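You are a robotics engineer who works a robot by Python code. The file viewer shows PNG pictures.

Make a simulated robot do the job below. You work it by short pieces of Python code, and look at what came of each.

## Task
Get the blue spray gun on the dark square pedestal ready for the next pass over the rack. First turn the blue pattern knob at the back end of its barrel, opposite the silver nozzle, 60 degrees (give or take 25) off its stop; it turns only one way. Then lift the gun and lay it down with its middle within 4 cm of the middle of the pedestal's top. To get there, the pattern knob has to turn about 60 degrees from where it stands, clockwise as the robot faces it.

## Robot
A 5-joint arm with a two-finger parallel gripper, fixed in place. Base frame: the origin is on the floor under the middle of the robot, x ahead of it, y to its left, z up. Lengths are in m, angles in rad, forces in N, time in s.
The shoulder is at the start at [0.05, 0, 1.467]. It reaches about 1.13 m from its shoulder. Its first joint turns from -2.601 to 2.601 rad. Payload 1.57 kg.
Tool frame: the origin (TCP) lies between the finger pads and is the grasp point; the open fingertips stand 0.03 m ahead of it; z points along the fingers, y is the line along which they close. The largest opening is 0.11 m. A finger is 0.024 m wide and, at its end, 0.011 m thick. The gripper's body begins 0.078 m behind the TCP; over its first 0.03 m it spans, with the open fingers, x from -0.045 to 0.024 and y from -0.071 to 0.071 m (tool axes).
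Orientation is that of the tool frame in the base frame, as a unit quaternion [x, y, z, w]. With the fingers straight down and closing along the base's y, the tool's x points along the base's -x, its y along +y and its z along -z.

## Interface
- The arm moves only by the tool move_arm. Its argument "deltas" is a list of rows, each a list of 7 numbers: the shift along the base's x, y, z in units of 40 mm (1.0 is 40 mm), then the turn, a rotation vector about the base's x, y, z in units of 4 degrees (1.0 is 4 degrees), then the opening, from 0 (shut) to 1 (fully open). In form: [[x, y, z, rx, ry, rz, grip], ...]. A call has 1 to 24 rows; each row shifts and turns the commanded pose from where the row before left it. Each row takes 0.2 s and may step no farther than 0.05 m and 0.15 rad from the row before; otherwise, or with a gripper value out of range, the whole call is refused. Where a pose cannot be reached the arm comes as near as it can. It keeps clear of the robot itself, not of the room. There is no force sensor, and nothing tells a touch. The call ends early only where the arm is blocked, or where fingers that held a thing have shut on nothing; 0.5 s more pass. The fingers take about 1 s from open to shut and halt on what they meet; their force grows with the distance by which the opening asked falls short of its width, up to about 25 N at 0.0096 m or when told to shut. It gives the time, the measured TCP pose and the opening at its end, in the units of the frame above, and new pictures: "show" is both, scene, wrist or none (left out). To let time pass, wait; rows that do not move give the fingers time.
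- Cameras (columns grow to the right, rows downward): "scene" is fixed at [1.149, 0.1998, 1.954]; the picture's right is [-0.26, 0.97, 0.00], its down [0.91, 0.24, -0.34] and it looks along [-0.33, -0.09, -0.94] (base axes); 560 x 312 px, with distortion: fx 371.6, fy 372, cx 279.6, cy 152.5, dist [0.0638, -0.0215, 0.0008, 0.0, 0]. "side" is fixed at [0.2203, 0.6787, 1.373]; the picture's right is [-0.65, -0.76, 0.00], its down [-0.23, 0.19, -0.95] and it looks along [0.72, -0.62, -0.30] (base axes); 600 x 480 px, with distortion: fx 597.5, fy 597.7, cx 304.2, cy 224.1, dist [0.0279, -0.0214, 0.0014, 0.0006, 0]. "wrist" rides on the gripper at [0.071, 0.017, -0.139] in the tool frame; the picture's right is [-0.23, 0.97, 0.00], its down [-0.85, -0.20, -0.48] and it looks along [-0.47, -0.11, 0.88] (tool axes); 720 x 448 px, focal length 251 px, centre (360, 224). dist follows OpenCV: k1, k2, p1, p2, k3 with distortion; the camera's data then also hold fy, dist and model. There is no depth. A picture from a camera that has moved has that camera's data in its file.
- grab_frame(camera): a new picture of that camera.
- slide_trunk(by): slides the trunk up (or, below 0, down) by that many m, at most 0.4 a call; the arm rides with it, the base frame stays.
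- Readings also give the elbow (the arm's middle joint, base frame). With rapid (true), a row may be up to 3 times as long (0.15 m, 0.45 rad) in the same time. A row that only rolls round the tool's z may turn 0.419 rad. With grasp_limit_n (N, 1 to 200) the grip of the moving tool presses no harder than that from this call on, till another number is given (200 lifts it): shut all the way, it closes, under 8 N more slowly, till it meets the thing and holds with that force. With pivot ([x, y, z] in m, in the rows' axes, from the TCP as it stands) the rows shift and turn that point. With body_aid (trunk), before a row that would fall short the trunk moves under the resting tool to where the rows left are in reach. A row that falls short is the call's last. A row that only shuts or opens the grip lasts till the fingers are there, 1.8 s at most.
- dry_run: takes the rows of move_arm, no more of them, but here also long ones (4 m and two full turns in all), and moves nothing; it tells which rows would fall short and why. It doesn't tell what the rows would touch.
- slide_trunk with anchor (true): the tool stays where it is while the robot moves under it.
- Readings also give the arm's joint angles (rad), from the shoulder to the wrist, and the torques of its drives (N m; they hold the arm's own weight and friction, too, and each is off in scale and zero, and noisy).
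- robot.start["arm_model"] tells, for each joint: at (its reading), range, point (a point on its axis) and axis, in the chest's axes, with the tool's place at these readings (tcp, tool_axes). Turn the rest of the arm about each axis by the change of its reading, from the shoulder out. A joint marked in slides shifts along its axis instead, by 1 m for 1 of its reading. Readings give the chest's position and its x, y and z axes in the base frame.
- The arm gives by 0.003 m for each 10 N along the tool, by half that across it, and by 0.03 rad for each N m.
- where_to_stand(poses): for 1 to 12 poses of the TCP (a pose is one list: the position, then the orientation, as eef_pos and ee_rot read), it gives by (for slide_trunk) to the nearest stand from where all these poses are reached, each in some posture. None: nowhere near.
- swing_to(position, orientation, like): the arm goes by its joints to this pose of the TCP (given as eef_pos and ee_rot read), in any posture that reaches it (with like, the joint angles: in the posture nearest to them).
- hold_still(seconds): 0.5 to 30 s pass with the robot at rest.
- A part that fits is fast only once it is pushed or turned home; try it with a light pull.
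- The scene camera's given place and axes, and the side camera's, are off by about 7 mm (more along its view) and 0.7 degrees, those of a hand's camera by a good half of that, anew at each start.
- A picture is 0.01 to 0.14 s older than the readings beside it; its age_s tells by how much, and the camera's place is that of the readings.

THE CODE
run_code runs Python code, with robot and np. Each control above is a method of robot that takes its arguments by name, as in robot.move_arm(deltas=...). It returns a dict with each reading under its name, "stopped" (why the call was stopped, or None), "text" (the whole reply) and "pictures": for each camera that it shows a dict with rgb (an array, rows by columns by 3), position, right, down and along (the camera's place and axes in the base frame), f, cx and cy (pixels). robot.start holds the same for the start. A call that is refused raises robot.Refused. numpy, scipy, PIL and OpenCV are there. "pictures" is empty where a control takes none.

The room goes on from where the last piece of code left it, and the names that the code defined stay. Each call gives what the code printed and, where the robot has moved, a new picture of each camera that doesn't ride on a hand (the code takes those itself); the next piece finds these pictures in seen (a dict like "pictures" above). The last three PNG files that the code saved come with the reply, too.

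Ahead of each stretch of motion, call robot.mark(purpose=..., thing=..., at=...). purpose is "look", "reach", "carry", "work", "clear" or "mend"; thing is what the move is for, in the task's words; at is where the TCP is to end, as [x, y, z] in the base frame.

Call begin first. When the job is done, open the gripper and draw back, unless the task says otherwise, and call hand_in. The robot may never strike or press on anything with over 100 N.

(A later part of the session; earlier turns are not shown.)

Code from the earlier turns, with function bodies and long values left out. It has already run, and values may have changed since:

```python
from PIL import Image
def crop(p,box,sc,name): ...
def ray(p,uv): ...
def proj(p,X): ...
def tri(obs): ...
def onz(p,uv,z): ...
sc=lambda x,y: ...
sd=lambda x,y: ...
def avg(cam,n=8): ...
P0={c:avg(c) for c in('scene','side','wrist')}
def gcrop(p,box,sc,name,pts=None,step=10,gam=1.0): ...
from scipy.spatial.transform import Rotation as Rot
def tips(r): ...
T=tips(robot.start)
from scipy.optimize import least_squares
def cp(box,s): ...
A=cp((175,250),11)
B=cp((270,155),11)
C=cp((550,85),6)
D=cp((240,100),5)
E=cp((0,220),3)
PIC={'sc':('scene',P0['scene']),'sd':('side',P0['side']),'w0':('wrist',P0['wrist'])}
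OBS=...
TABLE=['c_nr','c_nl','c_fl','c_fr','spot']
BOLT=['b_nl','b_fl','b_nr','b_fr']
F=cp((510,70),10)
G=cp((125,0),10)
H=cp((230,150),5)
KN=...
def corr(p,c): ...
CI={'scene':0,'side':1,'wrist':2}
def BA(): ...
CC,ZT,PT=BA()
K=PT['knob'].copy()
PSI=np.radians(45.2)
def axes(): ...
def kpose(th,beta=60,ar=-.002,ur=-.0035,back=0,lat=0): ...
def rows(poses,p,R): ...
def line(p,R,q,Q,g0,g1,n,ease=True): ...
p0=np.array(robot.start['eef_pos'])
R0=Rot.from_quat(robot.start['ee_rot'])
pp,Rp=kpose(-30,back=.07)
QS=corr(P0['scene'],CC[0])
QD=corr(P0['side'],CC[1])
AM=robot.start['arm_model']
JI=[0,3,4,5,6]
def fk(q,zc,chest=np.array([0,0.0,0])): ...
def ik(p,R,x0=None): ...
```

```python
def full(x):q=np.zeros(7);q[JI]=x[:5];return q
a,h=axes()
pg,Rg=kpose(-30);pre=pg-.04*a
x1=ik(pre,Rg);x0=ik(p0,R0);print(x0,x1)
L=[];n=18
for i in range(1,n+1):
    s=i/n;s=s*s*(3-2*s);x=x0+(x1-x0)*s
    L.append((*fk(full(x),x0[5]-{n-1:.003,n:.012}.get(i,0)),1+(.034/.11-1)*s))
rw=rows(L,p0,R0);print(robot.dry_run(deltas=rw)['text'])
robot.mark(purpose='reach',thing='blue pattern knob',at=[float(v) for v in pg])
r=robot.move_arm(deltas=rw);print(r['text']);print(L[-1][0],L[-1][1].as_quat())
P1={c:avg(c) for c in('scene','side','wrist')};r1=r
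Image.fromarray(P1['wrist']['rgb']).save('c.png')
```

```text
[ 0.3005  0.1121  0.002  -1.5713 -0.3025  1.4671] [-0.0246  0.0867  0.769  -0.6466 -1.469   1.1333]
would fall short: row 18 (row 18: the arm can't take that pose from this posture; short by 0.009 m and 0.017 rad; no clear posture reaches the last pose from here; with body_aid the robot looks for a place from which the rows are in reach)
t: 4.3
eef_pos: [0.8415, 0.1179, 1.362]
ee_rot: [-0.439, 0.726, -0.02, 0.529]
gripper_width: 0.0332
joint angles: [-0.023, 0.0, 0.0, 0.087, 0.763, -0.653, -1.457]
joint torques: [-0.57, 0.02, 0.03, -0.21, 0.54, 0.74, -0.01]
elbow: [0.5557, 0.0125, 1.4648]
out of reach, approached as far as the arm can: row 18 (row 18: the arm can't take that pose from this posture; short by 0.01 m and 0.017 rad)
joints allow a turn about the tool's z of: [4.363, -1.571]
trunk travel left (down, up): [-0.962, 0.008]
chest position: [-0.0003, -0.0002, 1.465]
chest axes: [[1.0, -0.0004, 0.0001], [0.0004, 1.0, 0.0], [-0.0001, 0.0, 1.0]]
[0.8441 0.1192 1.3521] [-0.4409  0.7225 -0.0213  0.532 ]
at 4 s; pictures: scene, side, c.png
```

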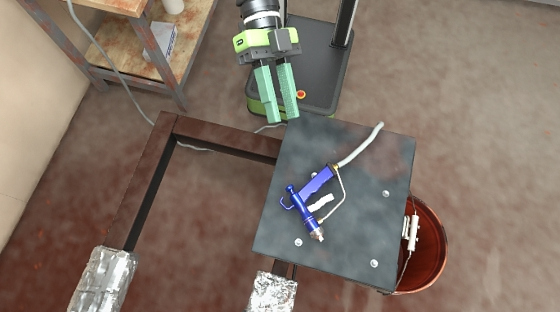

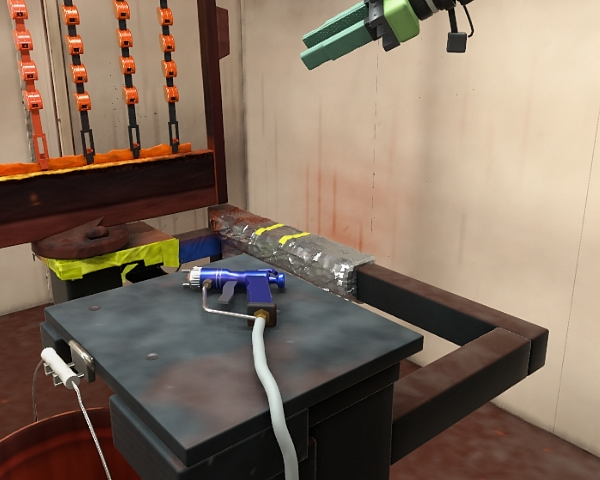

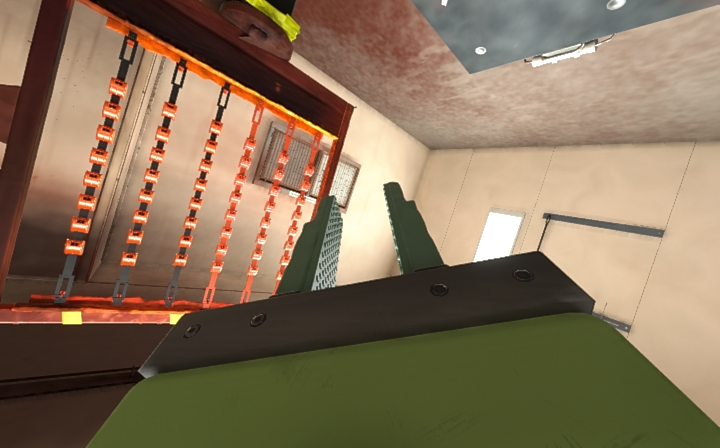

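```python
T1=tips(r1)
gcrop(corr(P1['side'],CC[1]),(290,0,490,85),7,'a.png',T1,gam=.7)
gcrop(corr(P1['scene'],CC[0]),(225,0,325,135),8,'b.png',T1,gam=.8)
gcrop(corr(P1['wrist'],CC[2]),(290,160,450,280),8,'c.png',T1,gam=.6)
for t,b in((-30,60),(0,64.7),(30,60)):
    q,Q=kpose(t,b)
    print(t,'cam',q+Q.apply([.071,.017,-.139]));print(q+Q.apply([[.024,s*.071,z] for s in(-1,1) for z in(-.078,-.108)]))
```

```text
-30 cam [0.7492 0.0502 1.0288]
[[0.8534 0.0542 1.0816]
 [0.8298 0.0411 1.0946]
 [0.7662 0.1409 1.0106]
 [0.7425 0.1277 1.0236]]
0 cam [0.7567 0.0397 1.0268]
[[0.8721 0.0311 1.0432]
 [0.853  0.0119 1.056 ]
 [0.7714 0.1312 1.0432]
 [0.7523 0.1119 1.056 ]]
30 cam [0.7704 0.0291 1.0458]
[[0.8819 0.026  1.0106]
 [0.8689 0.0023 1.0236]
 [0.7946 0.1126 1.0816]
 [0.7816 0.0889 1.0946]]
at 4 s; pictures: a.png, b.png, c.png
```

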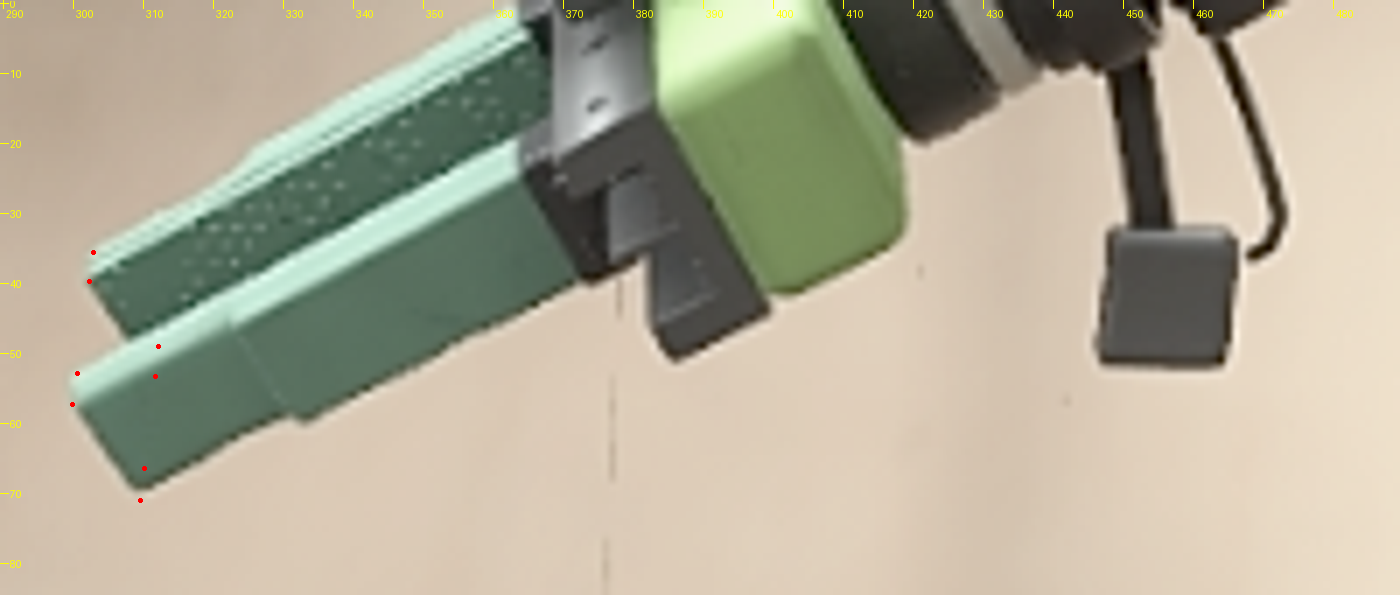

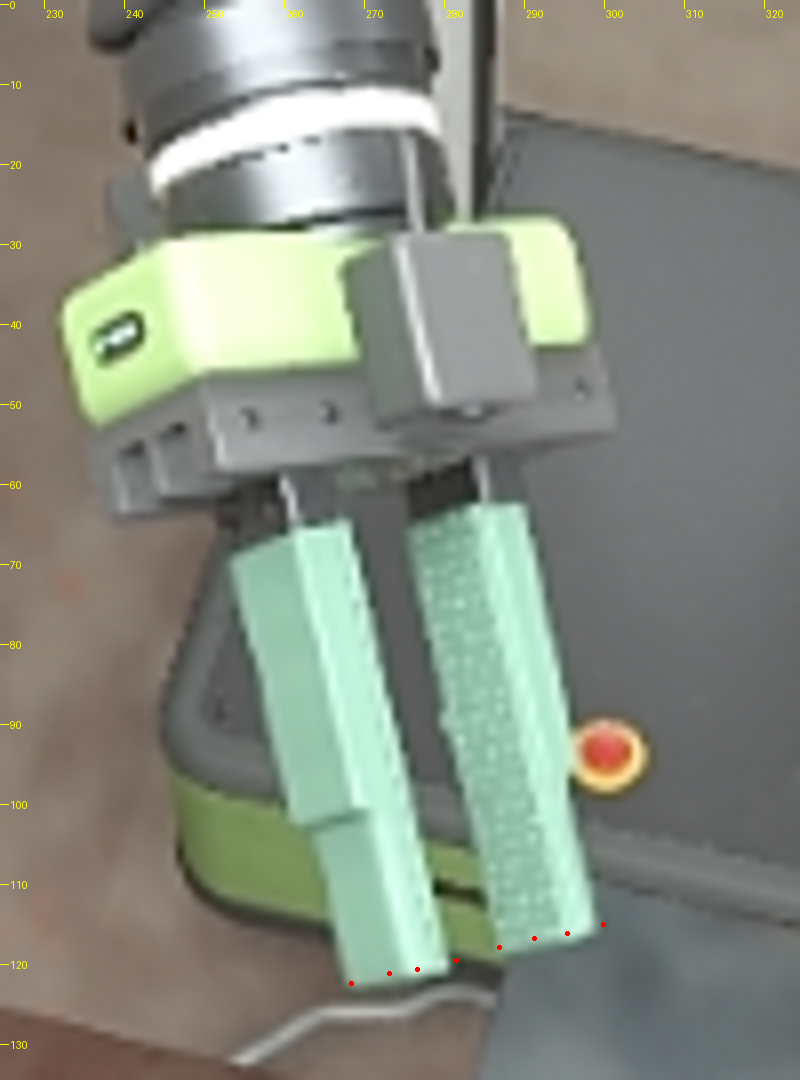

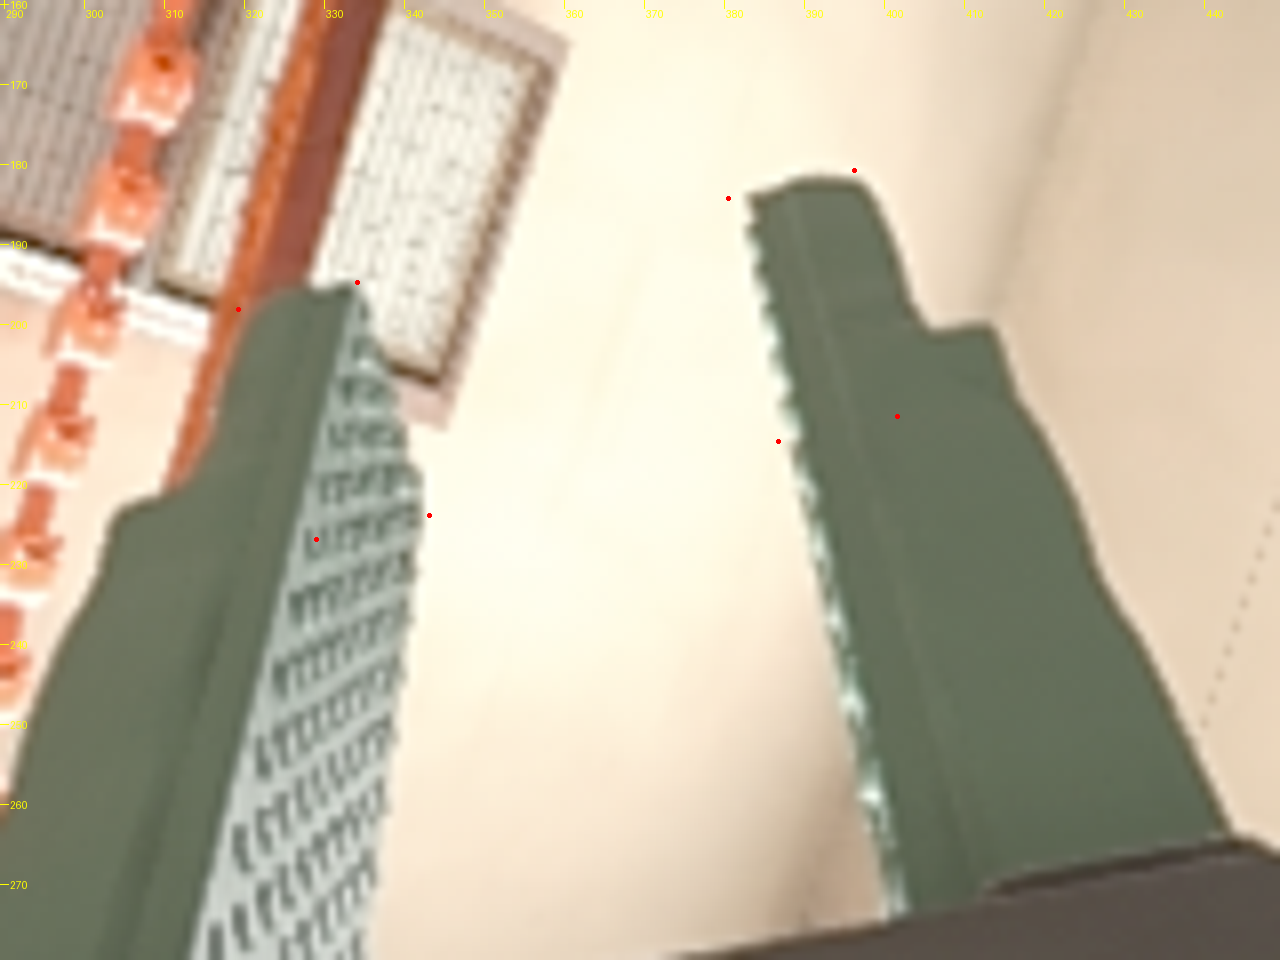

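```python
r=robot.slide_trunk(by=-0.322);print(r['text'])
P2={c:avg(c) for c in('scene','side','wrist')};r2=r
T2=tips(r2)
def ring(c,rad=.012,n=16):
    a,h=axes();return [c+rad*(np.cos(t)*h+np.sin(t)*np.array([0,0,1])) for t in np.linspace(0,2*np.pi,n,endpoint=False)]
pts=list(T2)+ring(K)+list(PT.values())
gcrop(corr(P2['side'],CC[1]),(230,220,400,335),8,'a.png',pts,gam=.7)
Image.fromarray(P2['wrist']['rgb']).rotate(180).save('b.png')
gcrop(corr(P2['wrist'],CC[2]),(290,120,500,250),7,'c.png',pts,gam=.7)
```

```text
t: 8.5
eef_pos: [0.8423, 0.1172, 1.039]
ee_rot: [-0.439, 0.727, -0.019, 0.528]
gripper_width: 0.0332
joint angles: [-0.023, 0.0, 0.0, 0.087, 0.756, -0.654, -1.452]
joint torques: [0.23, 0.03, 0.03, -0.06, 0.51, 0.64, 0.04]
elbow: [0.5553, 0.0103, 1.1436]
trunk travel left (down, up): [-0.64, 0.33]
chest position: [-0.0, 0.0007, 1.1464]
chest axes: [[1.0, -0.0003, 0.0001], [0.0003, 1.0, 0.0], [-0.0001, 0.0, 1.0]]
at 8 s; pictures: scene, side, a.png, b.png, c.png
```

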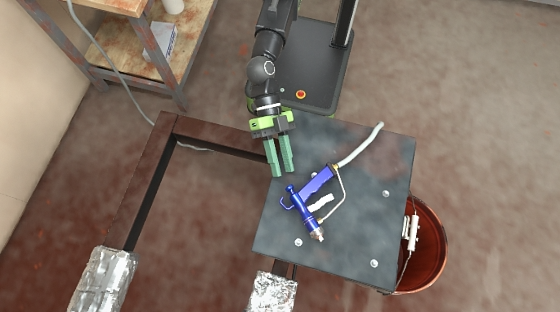

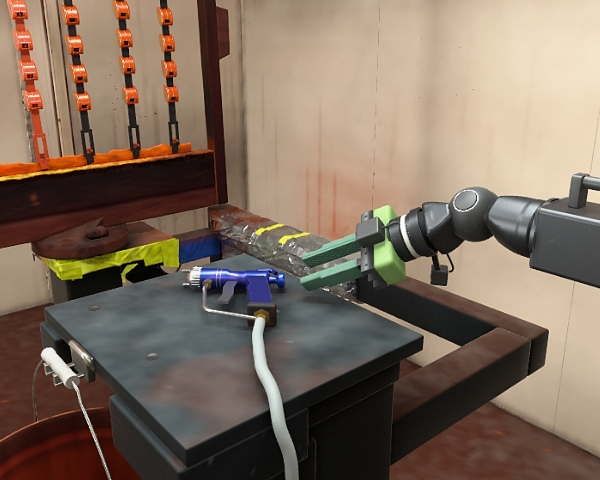

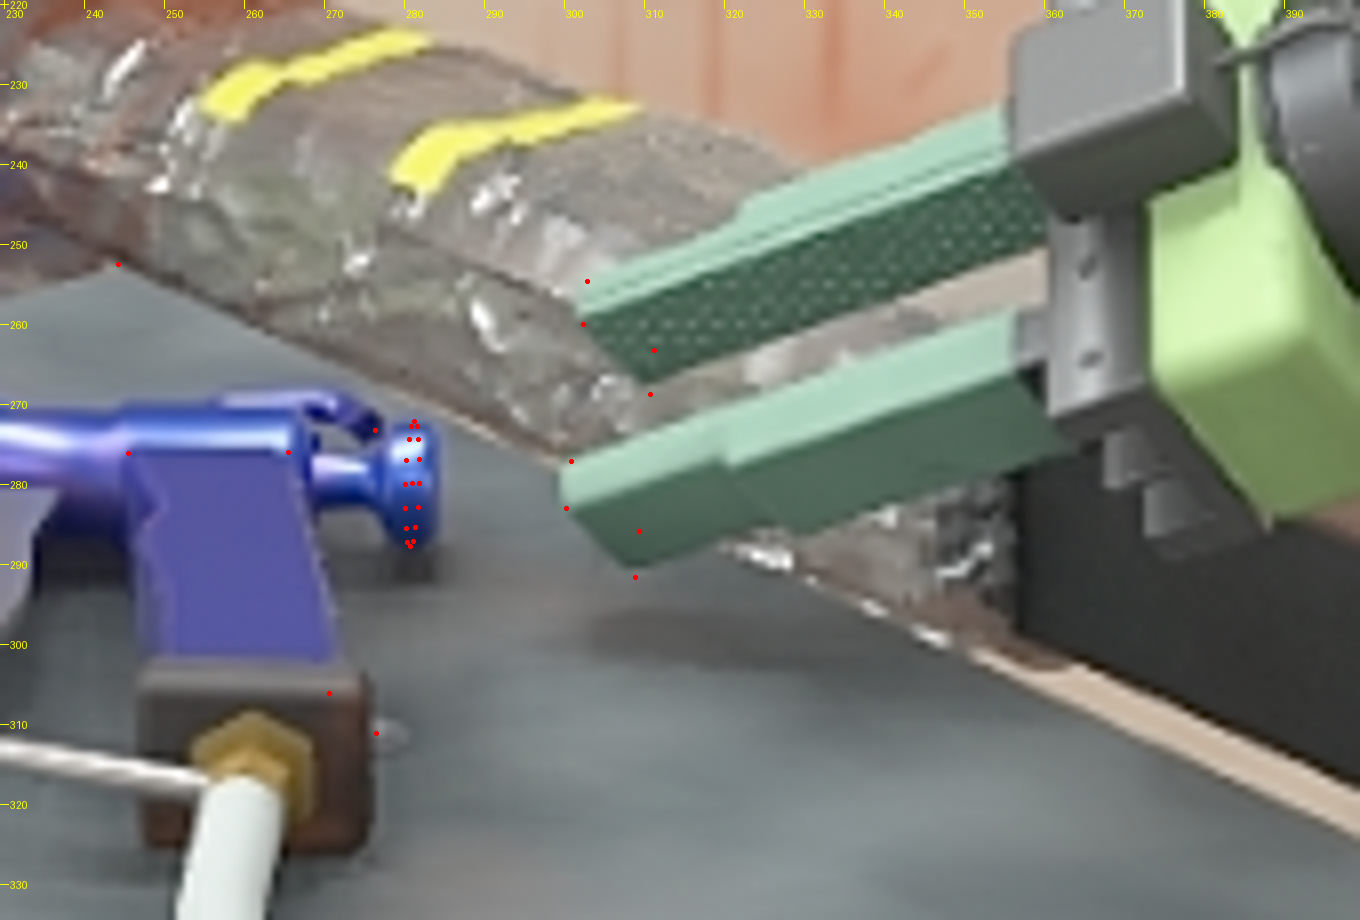

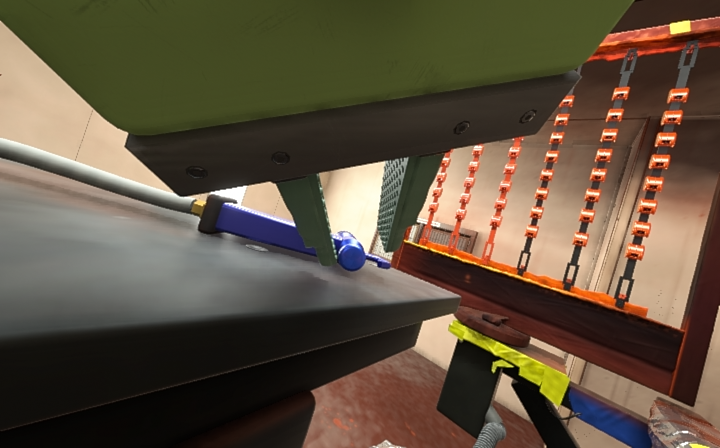

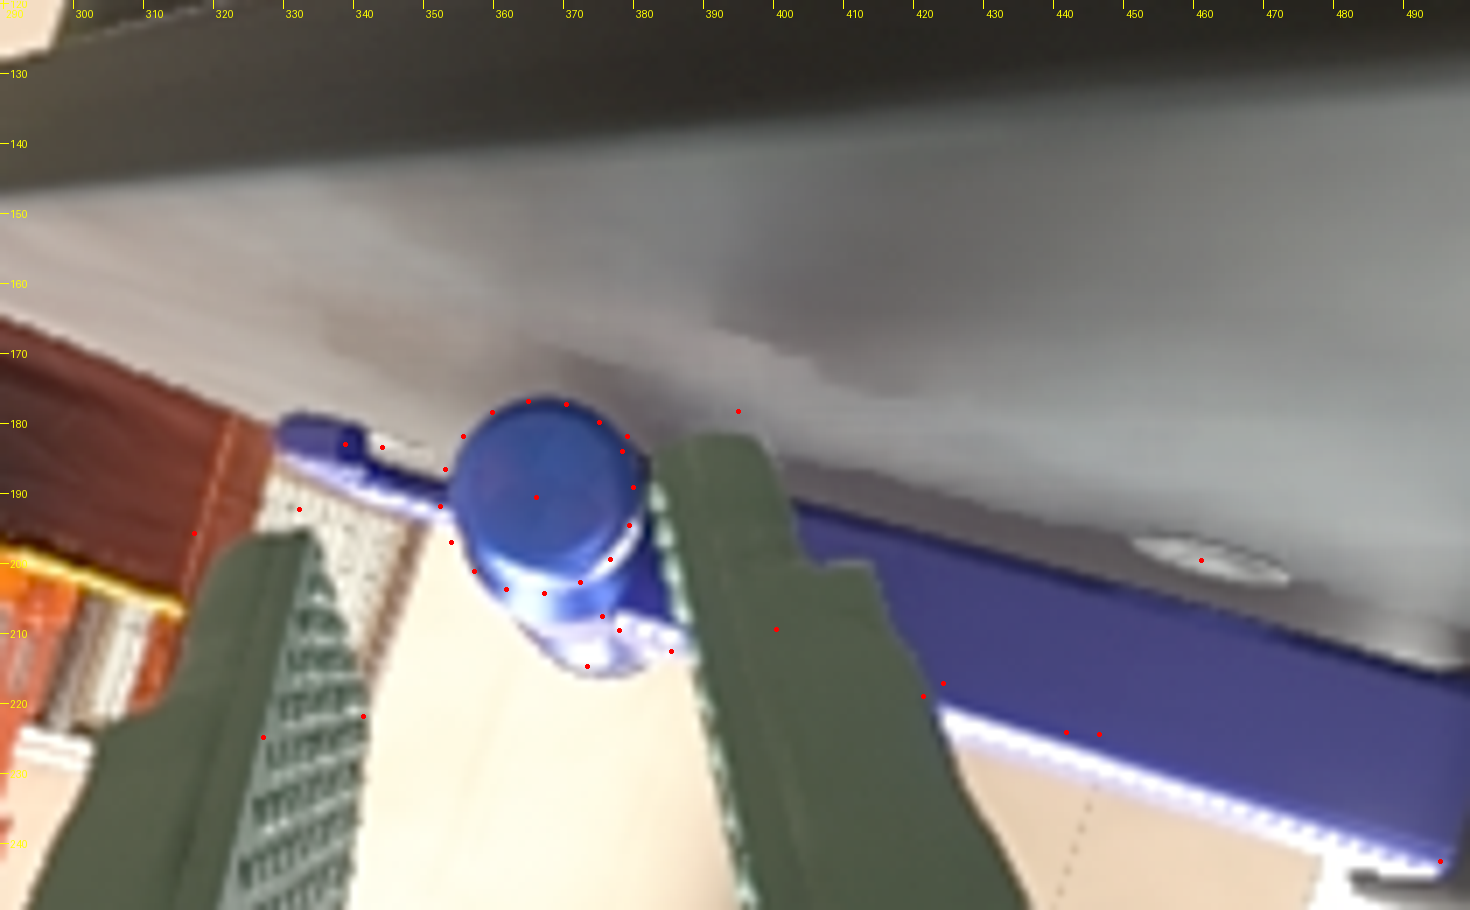

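```python
def intool(p,r):
    R=Rot.from_quat(r['ee_rot']).inv();q=dict(p);q['position']=R.apply(p['position']-np.array(r['eef_pos']))
    for k in('right','down','along'):q[k]=R.apply(p[k])
    return q
for P,rr in((P0,robot.start),(P1,r1),(P2,r2)):
    q=intool(P['wrist'],rr);print(q['position'],q['right'],q['along'])
    f=fk(rr['joint angles'],rr['chest position'][2]);print(' fk',f[0],f[1].as_quat(),rr['eef_pos'])
WN=intool(P0['wrist'],robot.start)
I=cp((290,160),8)
def res(x):
    q=corr(WN,x[:6]);w=x[6];w0=x[7]
    pts=[[-.012,-w0,.03],[.012,-w0,.03],[-.012,w0,.03],[.012,w0,.03],[-.012,-w,.03],[.012,-w,.03],[.012,w,.03]]
    uv=[H(327,415),H(270,279),H(1054,260),H(1043,102),I(424,512),I(355,281),I(742,195)]
    return np.r_[np.ravel(proj(q,np.array(pts))-uv)/.4,x[:6]/[.0022,.0022,.004,.005,.005,.005],(w0-.055)/.0005,(w-.017)/.0005]
o=least_squares(res,[0]*6+[.017,.055],x_scale=.003);print(o.x,o.fun.round(1));WT=corr(WN,o.x[:6])
J=cp((290,120),7);M=cp((230,220),8)
R2=Rot.from_quat(r2['ee_rot']);p2=np.array(r2['eef_pos'])
def inbase(q,p,R):
    q=dict(q);q['position']=p+R.apply(q['position'])
    for k in('right','down','along'):q[k]=R.apply(q[k])
    return q
print(tri([(inbase(WT,p2,R2),J(548,495)),(QD,A(1172,337))]),tri([(inbase(WT,p2,R2),J(548,495)),(QS,B(216,364))]),K)
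w2=avg('wrist',40)
def enh(p,c,name,rad=20,sc=20):
    x,y=int(round(c[0])),int(round(c[1]));im=p['rgb'][y-rad:y+rad,x-rad:x+rad].astype(float)
    m=im[rad-6:rad+6,rad-6:rad+6].mean((0,1));im=np.clip(128+(im-m)*8,0,255).astype(np.uint8)
    Image.fromarray(im).resize((2*rad*sc,)*2,Image.BICUBIC).save(name)
enh(w2,J(548,495),'c.png')
gcrop(corr(P2['scene'],CC[0]),(255,145,325,215),14,'b.png',list(T2)+ring(K),gam=.8)
```

```text
[ 0.0714  0.0174 -0.1366] [-0.2292  0.9733  0.003 ] [-0.4665 -0.1125  0.8774]
 fk [ 0.6539 -0.1869  1.229 ] [-0.      1.     -0.     -0.0001] [0.6539, -0.1867, 1.2292]
[ 0.0723  0.017  -0.1365] [-0.2273  0.9738 -0.002 ] [-0.466  -0.1069  0.8783]
 fk [0.8437 0.1181 1.3605] [-0.4393  0.7257 -0.0186  0.5292] [0.8415, 0.1179, 1.362]
[ 0.0699  0.0179 -0.1357] [-0.2267  0.9739 -0.0001] [-0.4656 -0.1082  0.8784]
 fk [0.8436 0.1175 1.0411] [-0.4396  0.7267 -0.0195  0.5275] [0.8423, 0.1172, 1.039]
[-0.0011 -0.001   0.0001 -0.0005 -0.0015  0.0046  0.0175  0.0556] [ 0.4  1.5 -0.4  0.4  0.8  1.7 -1.1  1.4  0.7 -1.3 -0.3 -1.5 -0.1 -2.1
 -0.5 -0.5  0.  -0.1 -0.3  0.9  1.2  1. ]
(array([0.8961, 0.1551, 1.0106]), [0.0003, 0.0003]) (array([0.8952, 0.1549, 1.0105]), [0.0003, 0.0003]) [0.8956 0.1555 1.0114]
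at 8 s; pictures: c.png, b.png
```

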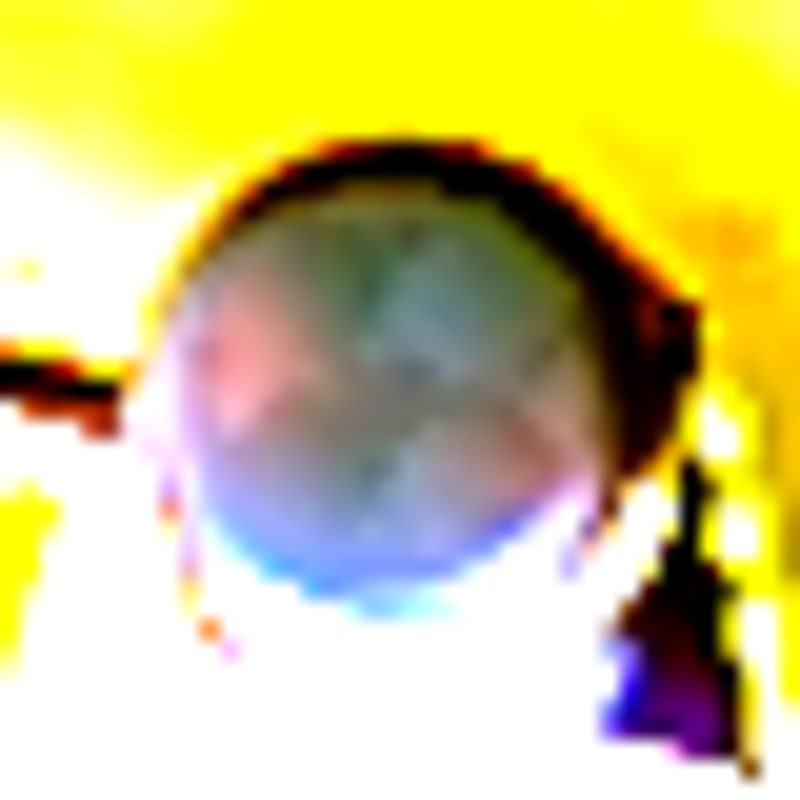

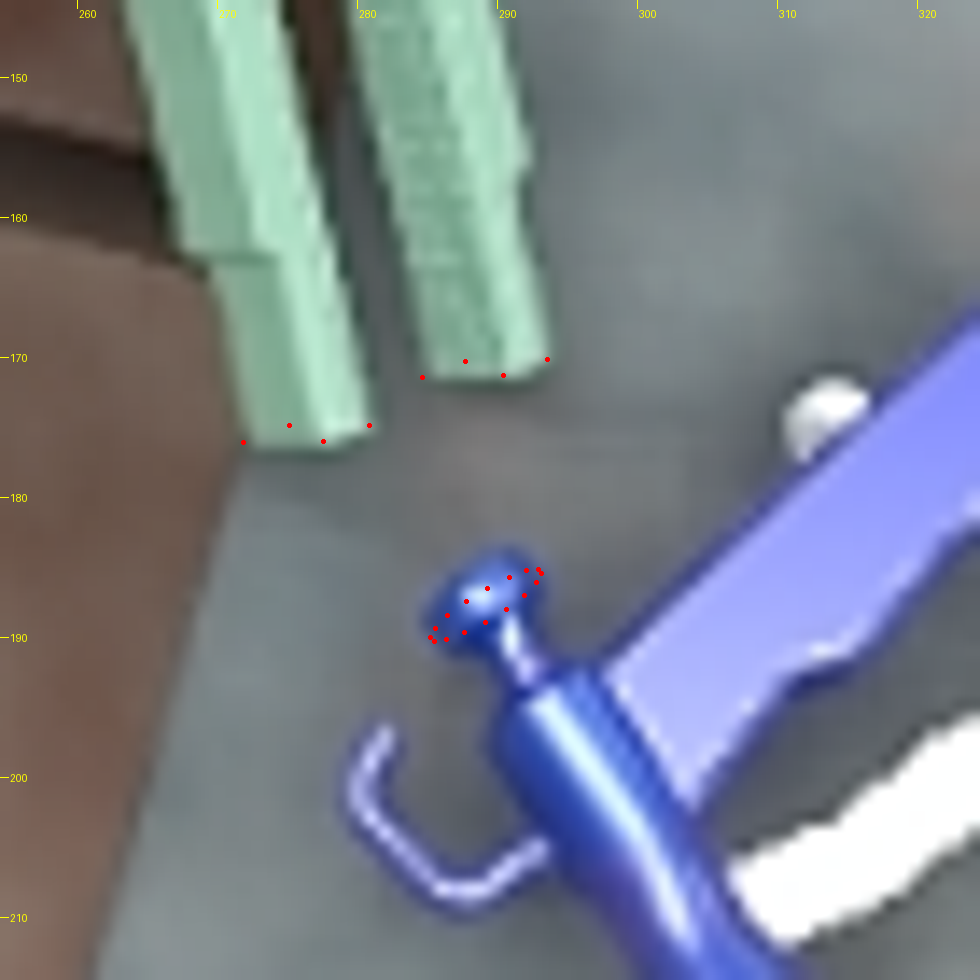

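```python
from scipy.optimize import brentq
pc=np.array([.8426,.1175,1.0398]);Rc=R2
K=np.array([.8957,.155,1.0106])+pc-p2
def wz(p,R):return (p-R.apply([0,0,.238]))[2]
ZW=wz(pc,Rc);print(ZW,K)
def level(p,R,c):
    # pitch about the closing axis through tool point c, so that the wrist stays at ZW
    X=p+R.apply(c)
    def f(t):Q=R*Rot.from_rotvec([0,t,0]);return X-Q.apply(c),Q
    return f(brentq(lambda t:wz(*f(t))-ZW,-.3,.3))
b0=brentq(lambda b:wz(*kpose(-31,b,-.0015,-.0025))-ZW,40,80);print(b0)
pg,Rg=kpose(-31,b0,-.0015,-.0025)
L=[(*level(p,R,[.012,0,.03]),.030/.11) for p,R,g in line(pc,Rc,pg,Rg,0,0,8)]
rw=rows(L,pc,Rc);d=robot.dry_run(deltas=rw)['text'];print(d)
if d.startswith('every'):
    robot.mark(purpose='reach',thing='blue pattern knob',at=[float(v) for v in pg])
    r=robot.move_arm(deltas=rw);print(r['text']);print(pg,Rg.as_quat());pc,Rc=pg,Rg
    P3={c:avg(c,20) for c in('scene','side','wrist')};r3=r
    gcrop(corr(P3['side'],CC[1]),(240,240,340,320),12,'a.png',list(tips(r)),gam=.7)
    gcrop(corr(P3['scene'],CC[0]),(255,145,325,215),14,'b.png',gam=.8)
    q=dict(WT);q['rgb']=P3['wrist']['rgb']
    gcrop(inbase(q,pc,Rc),(300,140,430,240),10,'c.png',ring(K)+[K],gam=.7)
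```

```text
1.1449794441195729 [0.896  0.1553 1.0114]
56.39093864297143
every row is in reach
t: 10.4
eef_pos: [0.8749, 0.1514, 1.0319]
ee_rot: [-0.445, 0.735, -0.042, 0.51]
gripper_width: 0.0304
joint angles: [-0.091, 0.0, 0.0, 0.12, 0.592, -0.611, -1.312]
joint torques: [-0.52, 0.04, 0.02, 0.16, 0.34, 0.84, 0.03]
elbow: [0.5906, 0.0511, 1.1429]
joints allow a turn about the tool's z of: [4.189, -1.571]
trunk travel left (down, up): [-0.64, 0.33]
chest position: [-0.0, 0.0007, 1.1465]
chest axes: [[1.0, -0.0002, 0.0001], [0.0002, 1.0, 0.0], [-0.0001, 0.0, 1.0]]
[0.8732 0.15   1.0321] [-0.4429  0.7355 -0.0425  0.5108]
at 10 s; pictures: scene, side, a.png, b.png, c.png
```

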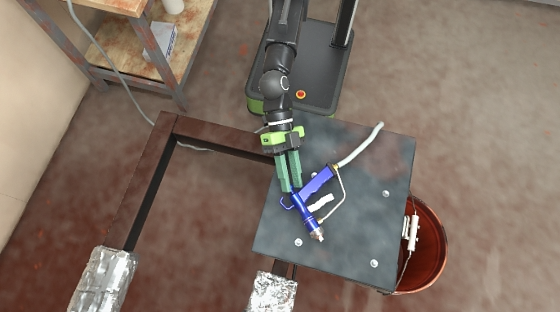

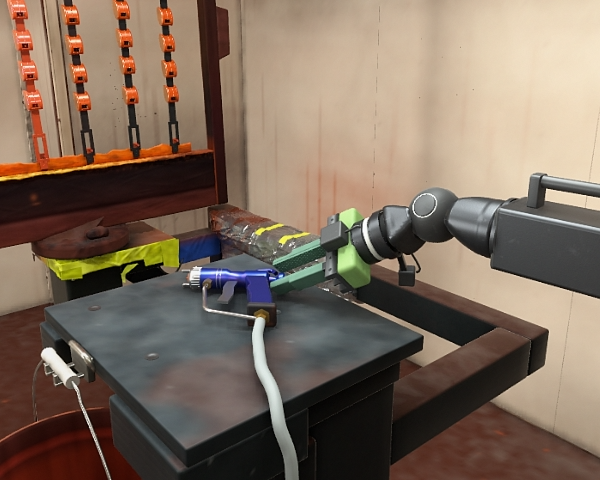

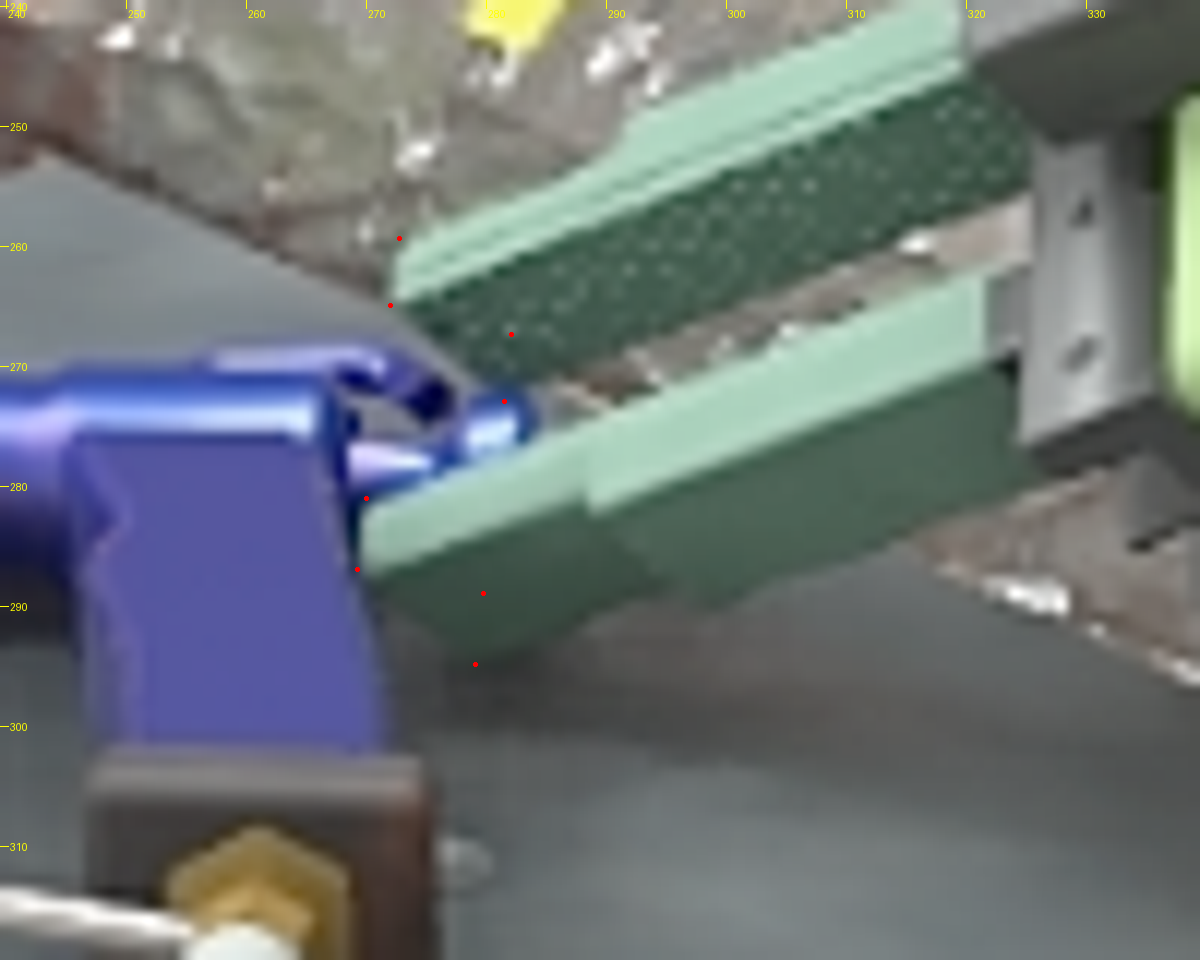

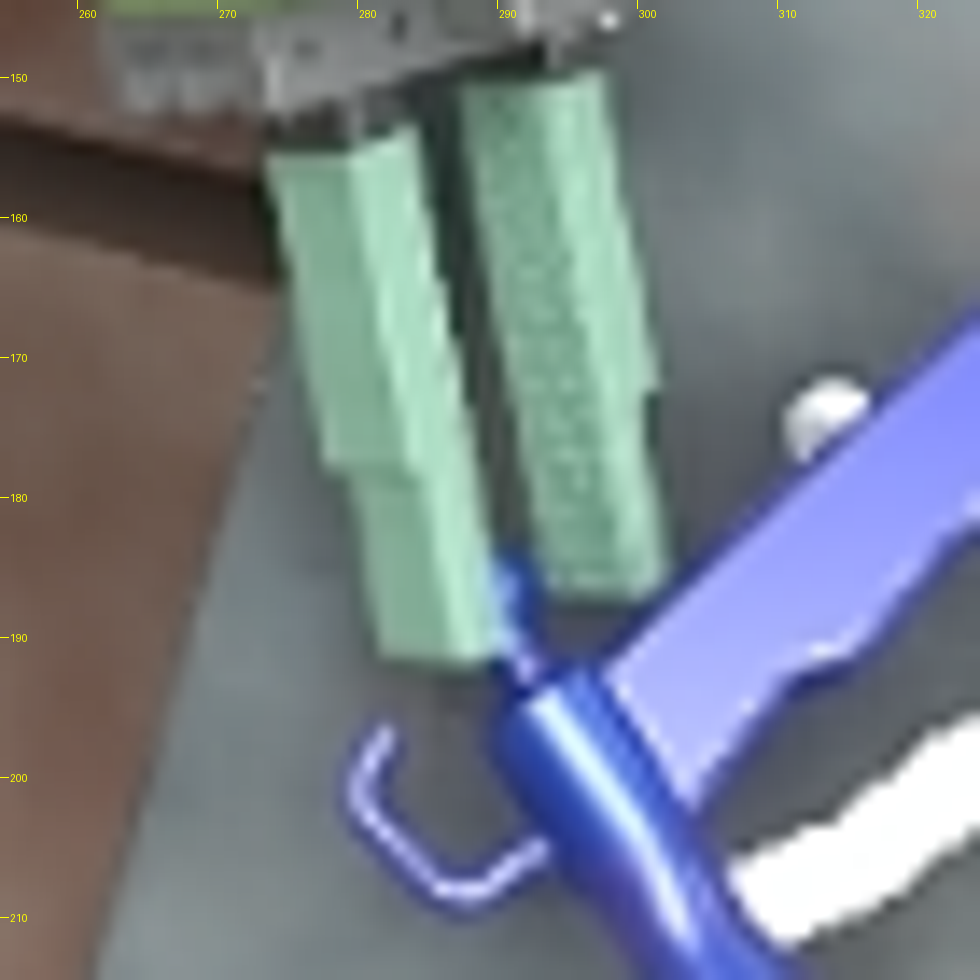

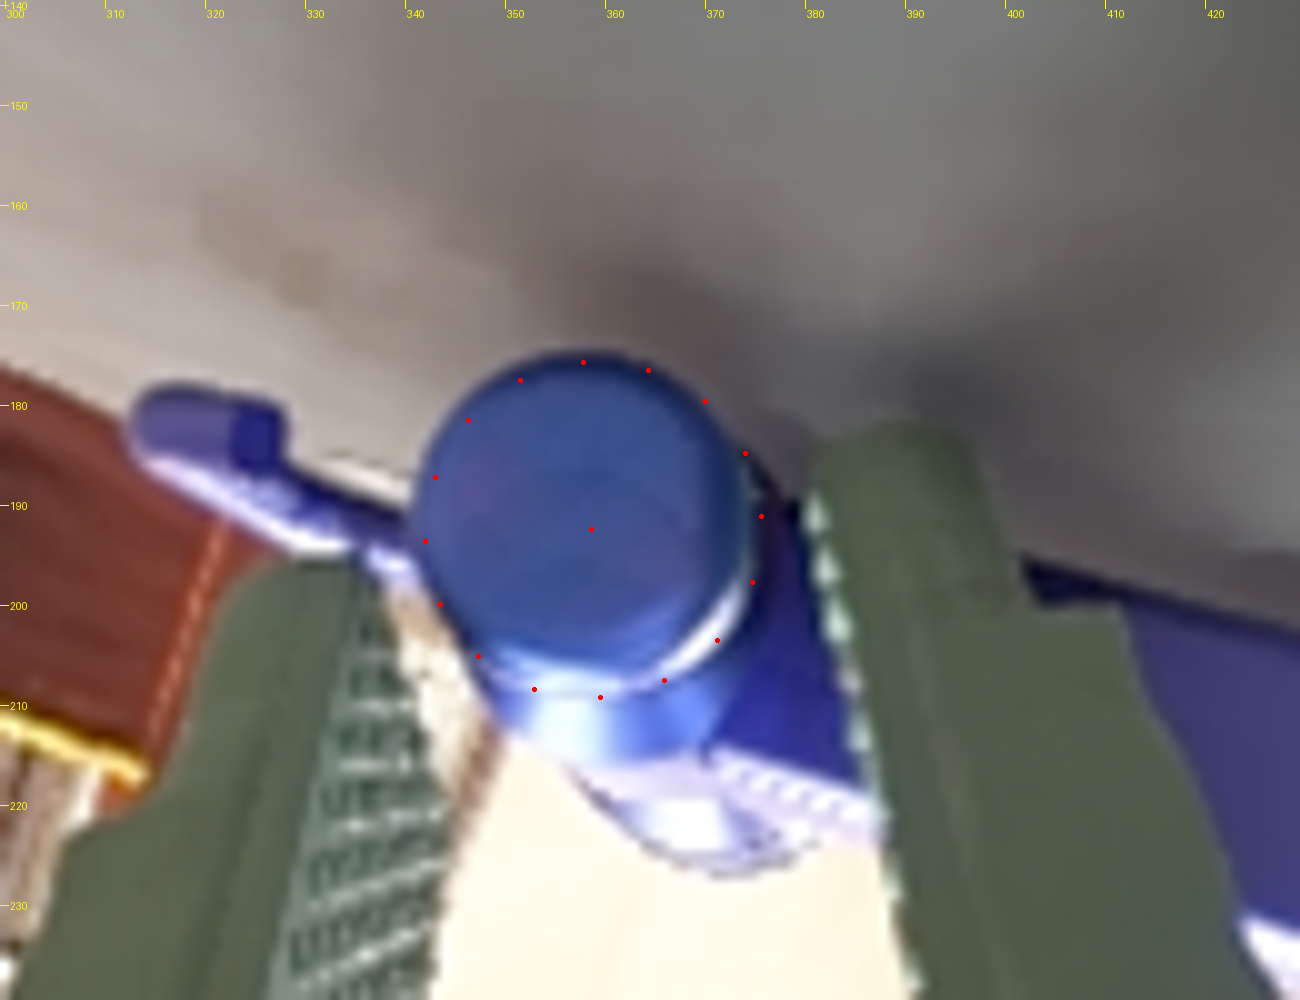

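```python
w3=avg('wrist',60);enh(w3,(357.5,191.7),'b.png',24,18)
a,h=axes();Rt=Rot.from_rotvec(a*np.radians(-31));u=Rt.apply([0,0,1.]);y=Rt.apply(h)
q,Q=level(pc-.0013*a-.0015*u-.0006*y,Rc,[.012,0,.03])
rw=rows([(q,Q,.030/.11),(q,Q,0)],pc,Rc)
r=robot.move_arm(deltas=rw,grasp_limit_n=15);print(r['text']);pc,Rc=q,Q;print(pc,Rc.as_quat())
P4={c:avg(c,20) for c in('scene','side','wrist')};r4=r
gcrop(corr(P4['side'],CC[1]),(175,240,325,335),9,'a.png',list(tips(r))+list(PT.values()),gam=.7)
q=dict(WT);q['rgb']=P4['wrist']['rgb']
gcrop(inbase(q,pc,Rc),(300,140,430,240),10,'c.png',ring(K)+[K],gam=.7)
```

```text
t: 11.3
eef_pos: [0.8734, 0.1491, 1.0317]
ee_rot: [-0.443, 0.737, -0.042, 0.508]
gripper_width: 0.0232
joint angles: [-0.089, 0.0, 0.0, 0.119, 0.581, -0.611, -1.299]
joint torques: [1.84, 0.03, 0.03, 0.17, 0.23, 0.85, -0.07]
elbow: [0.5877, 0.0485, 1.1424]
joints allow a turn about the tool's z of: [4.189, -1.571]
trunk travel left (down, up): [-0.64, 0.33]
chest position: [-0.0, 0.0008, 1.1465]
chest axes: [[1.0, -0.0002, 0.0001], [0.0002, 1.0, -0.0001], [-0.0001, 0.0001, 1.0]]
[0.8733 0.1483 1.0312] [-0.4428  0.7369 -0.0436  0.5089]
at 11 s; pictures: scene, side, b.png, a.png, c.png
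```

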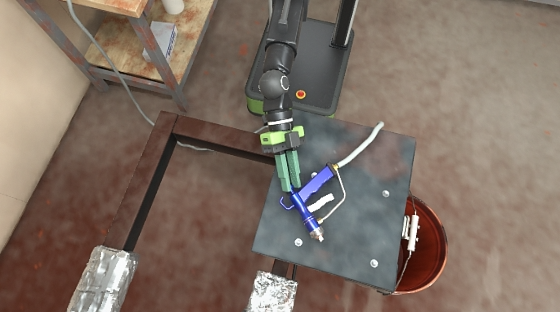

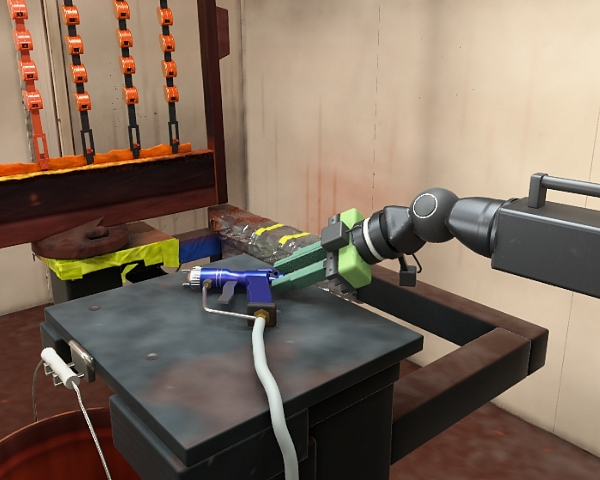

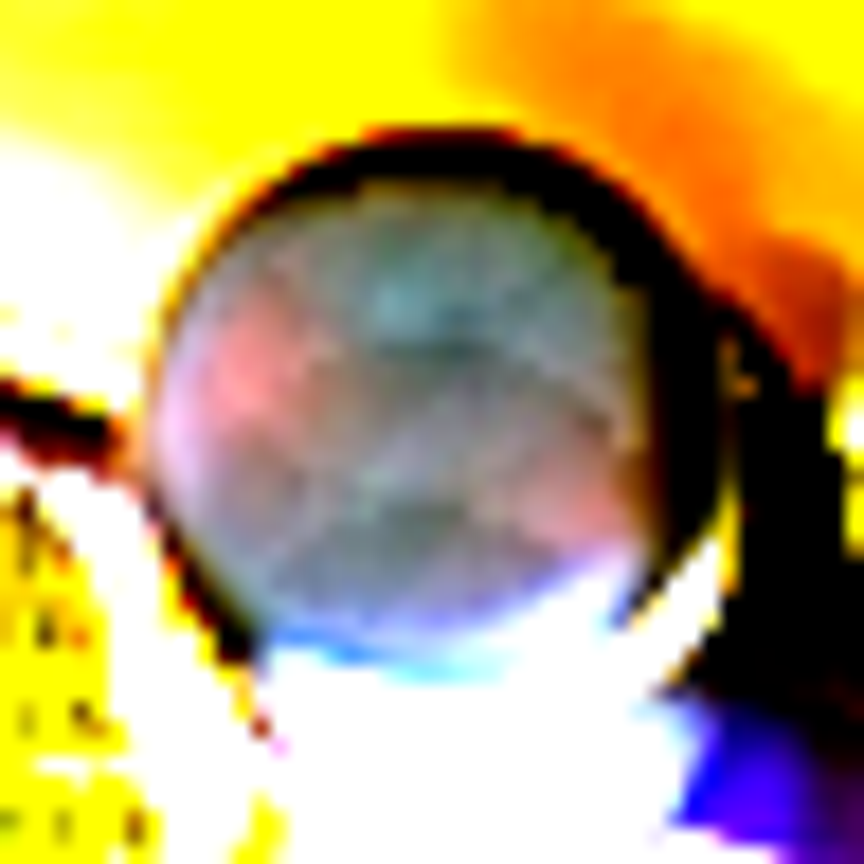

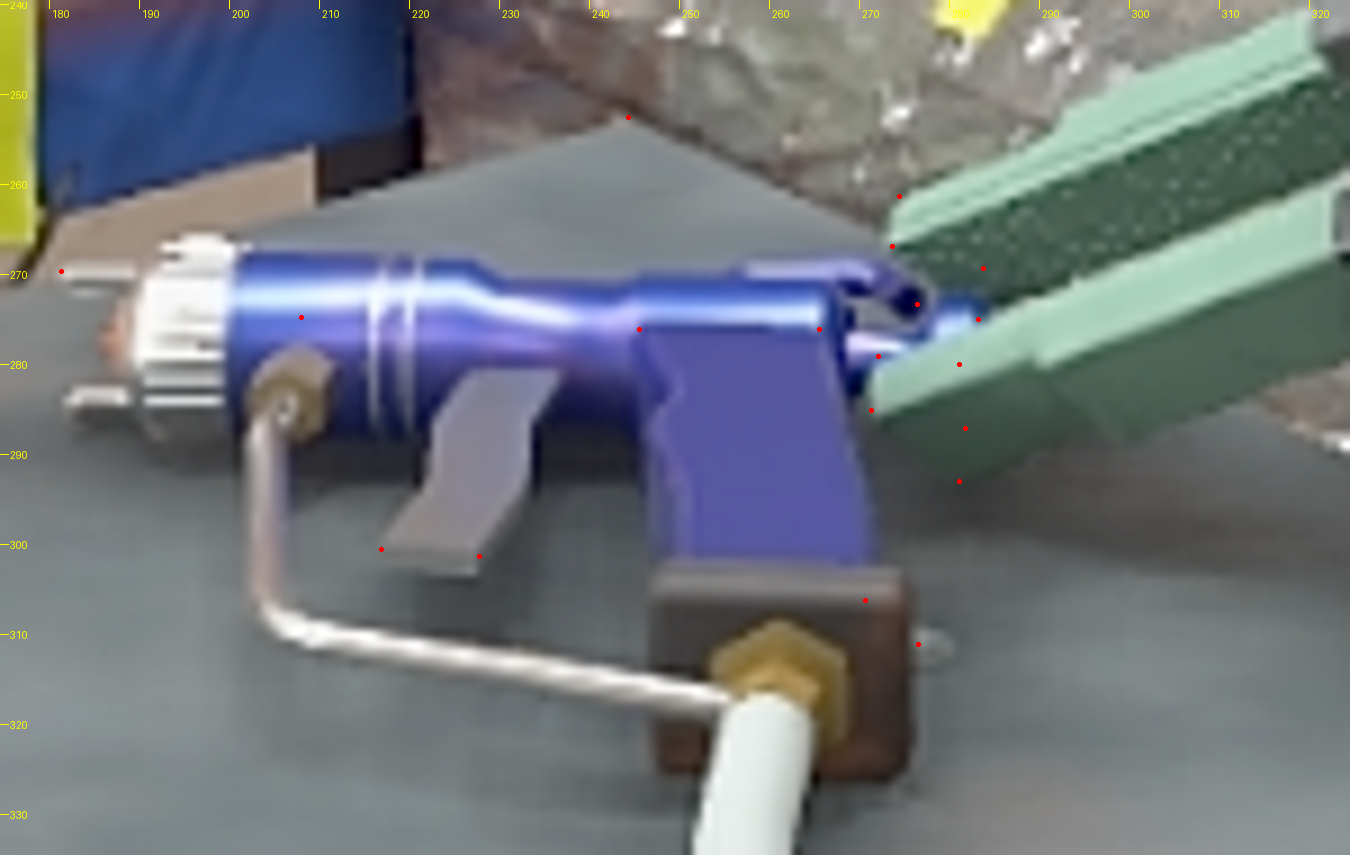

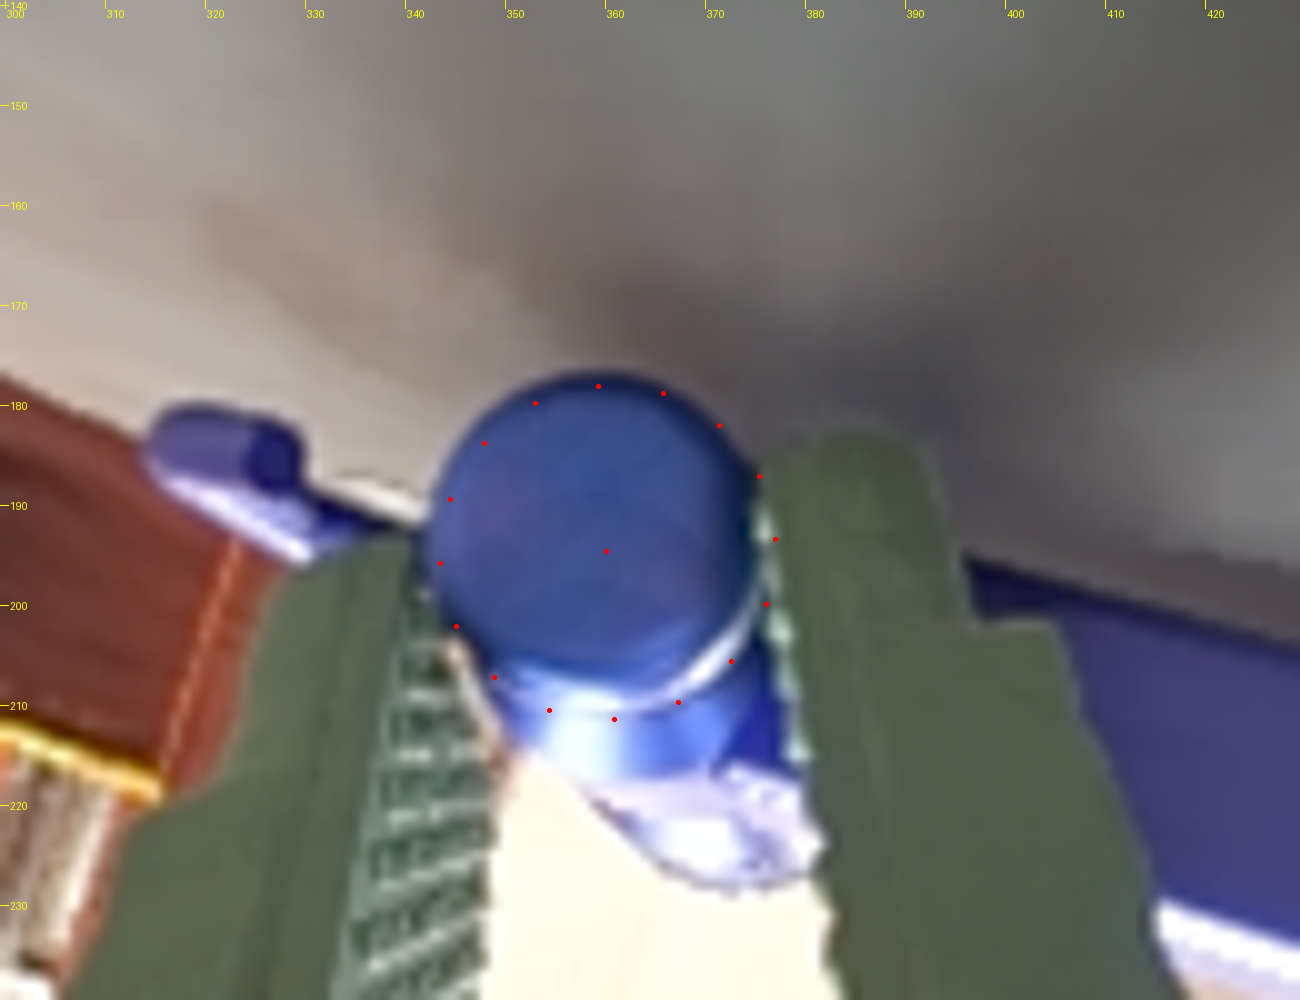

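```python
w4=avg('wrist',60)
o_,d_=ray(inbase(WT,pc,Rc),(358.9,193.6));Kp=o_+d_*((K-.0007*a-o_)@a)/(d_@a);print(Kp,K)
pG,RG=pc,Rc;ct=RG.inv().apply(Kp-pG);print(ct)
def turn(t):
    r_=Rot.from_rotvec(a*np.radians(t));return level(Kp+r_.apply(pG-Kp),r_*RG,ct)
print(robot.dry_run(deltas=rows([(*turn(t),0) for t in range(4,61,4)],pc,Rc))['text'])
def go(L,**k):
    global pc,Rc
    rw=rows(L,pc,Rc);d=robot.dry_run(deltas=rw)['text'];assert d.startswith('every'),d
    r=robot.move_arm(deltas=rw,**k);pc,Rc=L[-1][:2];print(r['text']);print('aim',pc,Rc.as_quat());return r
robot.mark(purpose='work',thing='blue pattern knob',at=[float(v) for v in turn(60)[0]])
r=go([(*turn(t),0) for t in(1.5,4.5,8,12,16,19,20)])
def look():
    P={c:avg(c,20 if c!='wrist' else 60) for c in('scene','side','wrist')}
    gcrop(corr(P['side'],CC[1]),(175,240,325,335),9,'a.png',list(PT.values()),gam=.7)
    q=dict(WT);q['rgb']=P['wrist']['rgb']
    gcrop(inbase(q,pc,Rc),(300,140,430,240),10,'c.png',ring(Kp)+[Kp],gam=.7)
    enh(q,(358.9,193.6),'b.png',24,18);return P
P5=look()
```

```text
[0.8962 0.1541 1.011 ] [0.896  0.1553 1.0114]
[ 0.0082 -0.      0.03  ]
every row is in reach
t: 13.1
eef_pos: [0.8774, 0.142, 1.0318]
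ee_rot: [-0.376, 0.772, 0.12, 0.498]
gripper_width: 0.0233
joint angles: [-0.014, 0.0, 0.0, 0.147, 0.857, -0.813, -1.253]
joint torques: [0.11, 0.03, 0.05, -0.3, 0.73, 0.38, 0.09]
elbow: [0.6129, 0.0078, 1.1448]
joints allow a turn about the tool's z of: [4.189, -1.745]
trunk travel left (down, up): [-0.64, 0.33]
chest position: [-0.0, 0.0006, 1.1465]
chest axes: [[1.0, -0.0002, 0.0001], [0.0002, 1.0, 0.0001], [-0.0001, -0.0001, 1.0]]
aim [0.8775 0.1412 1.0323] [-0.3743  0.7724  0.1184  0.4992]
at 13 s; pictures: scene, side, a.png, c.png, b.png
```

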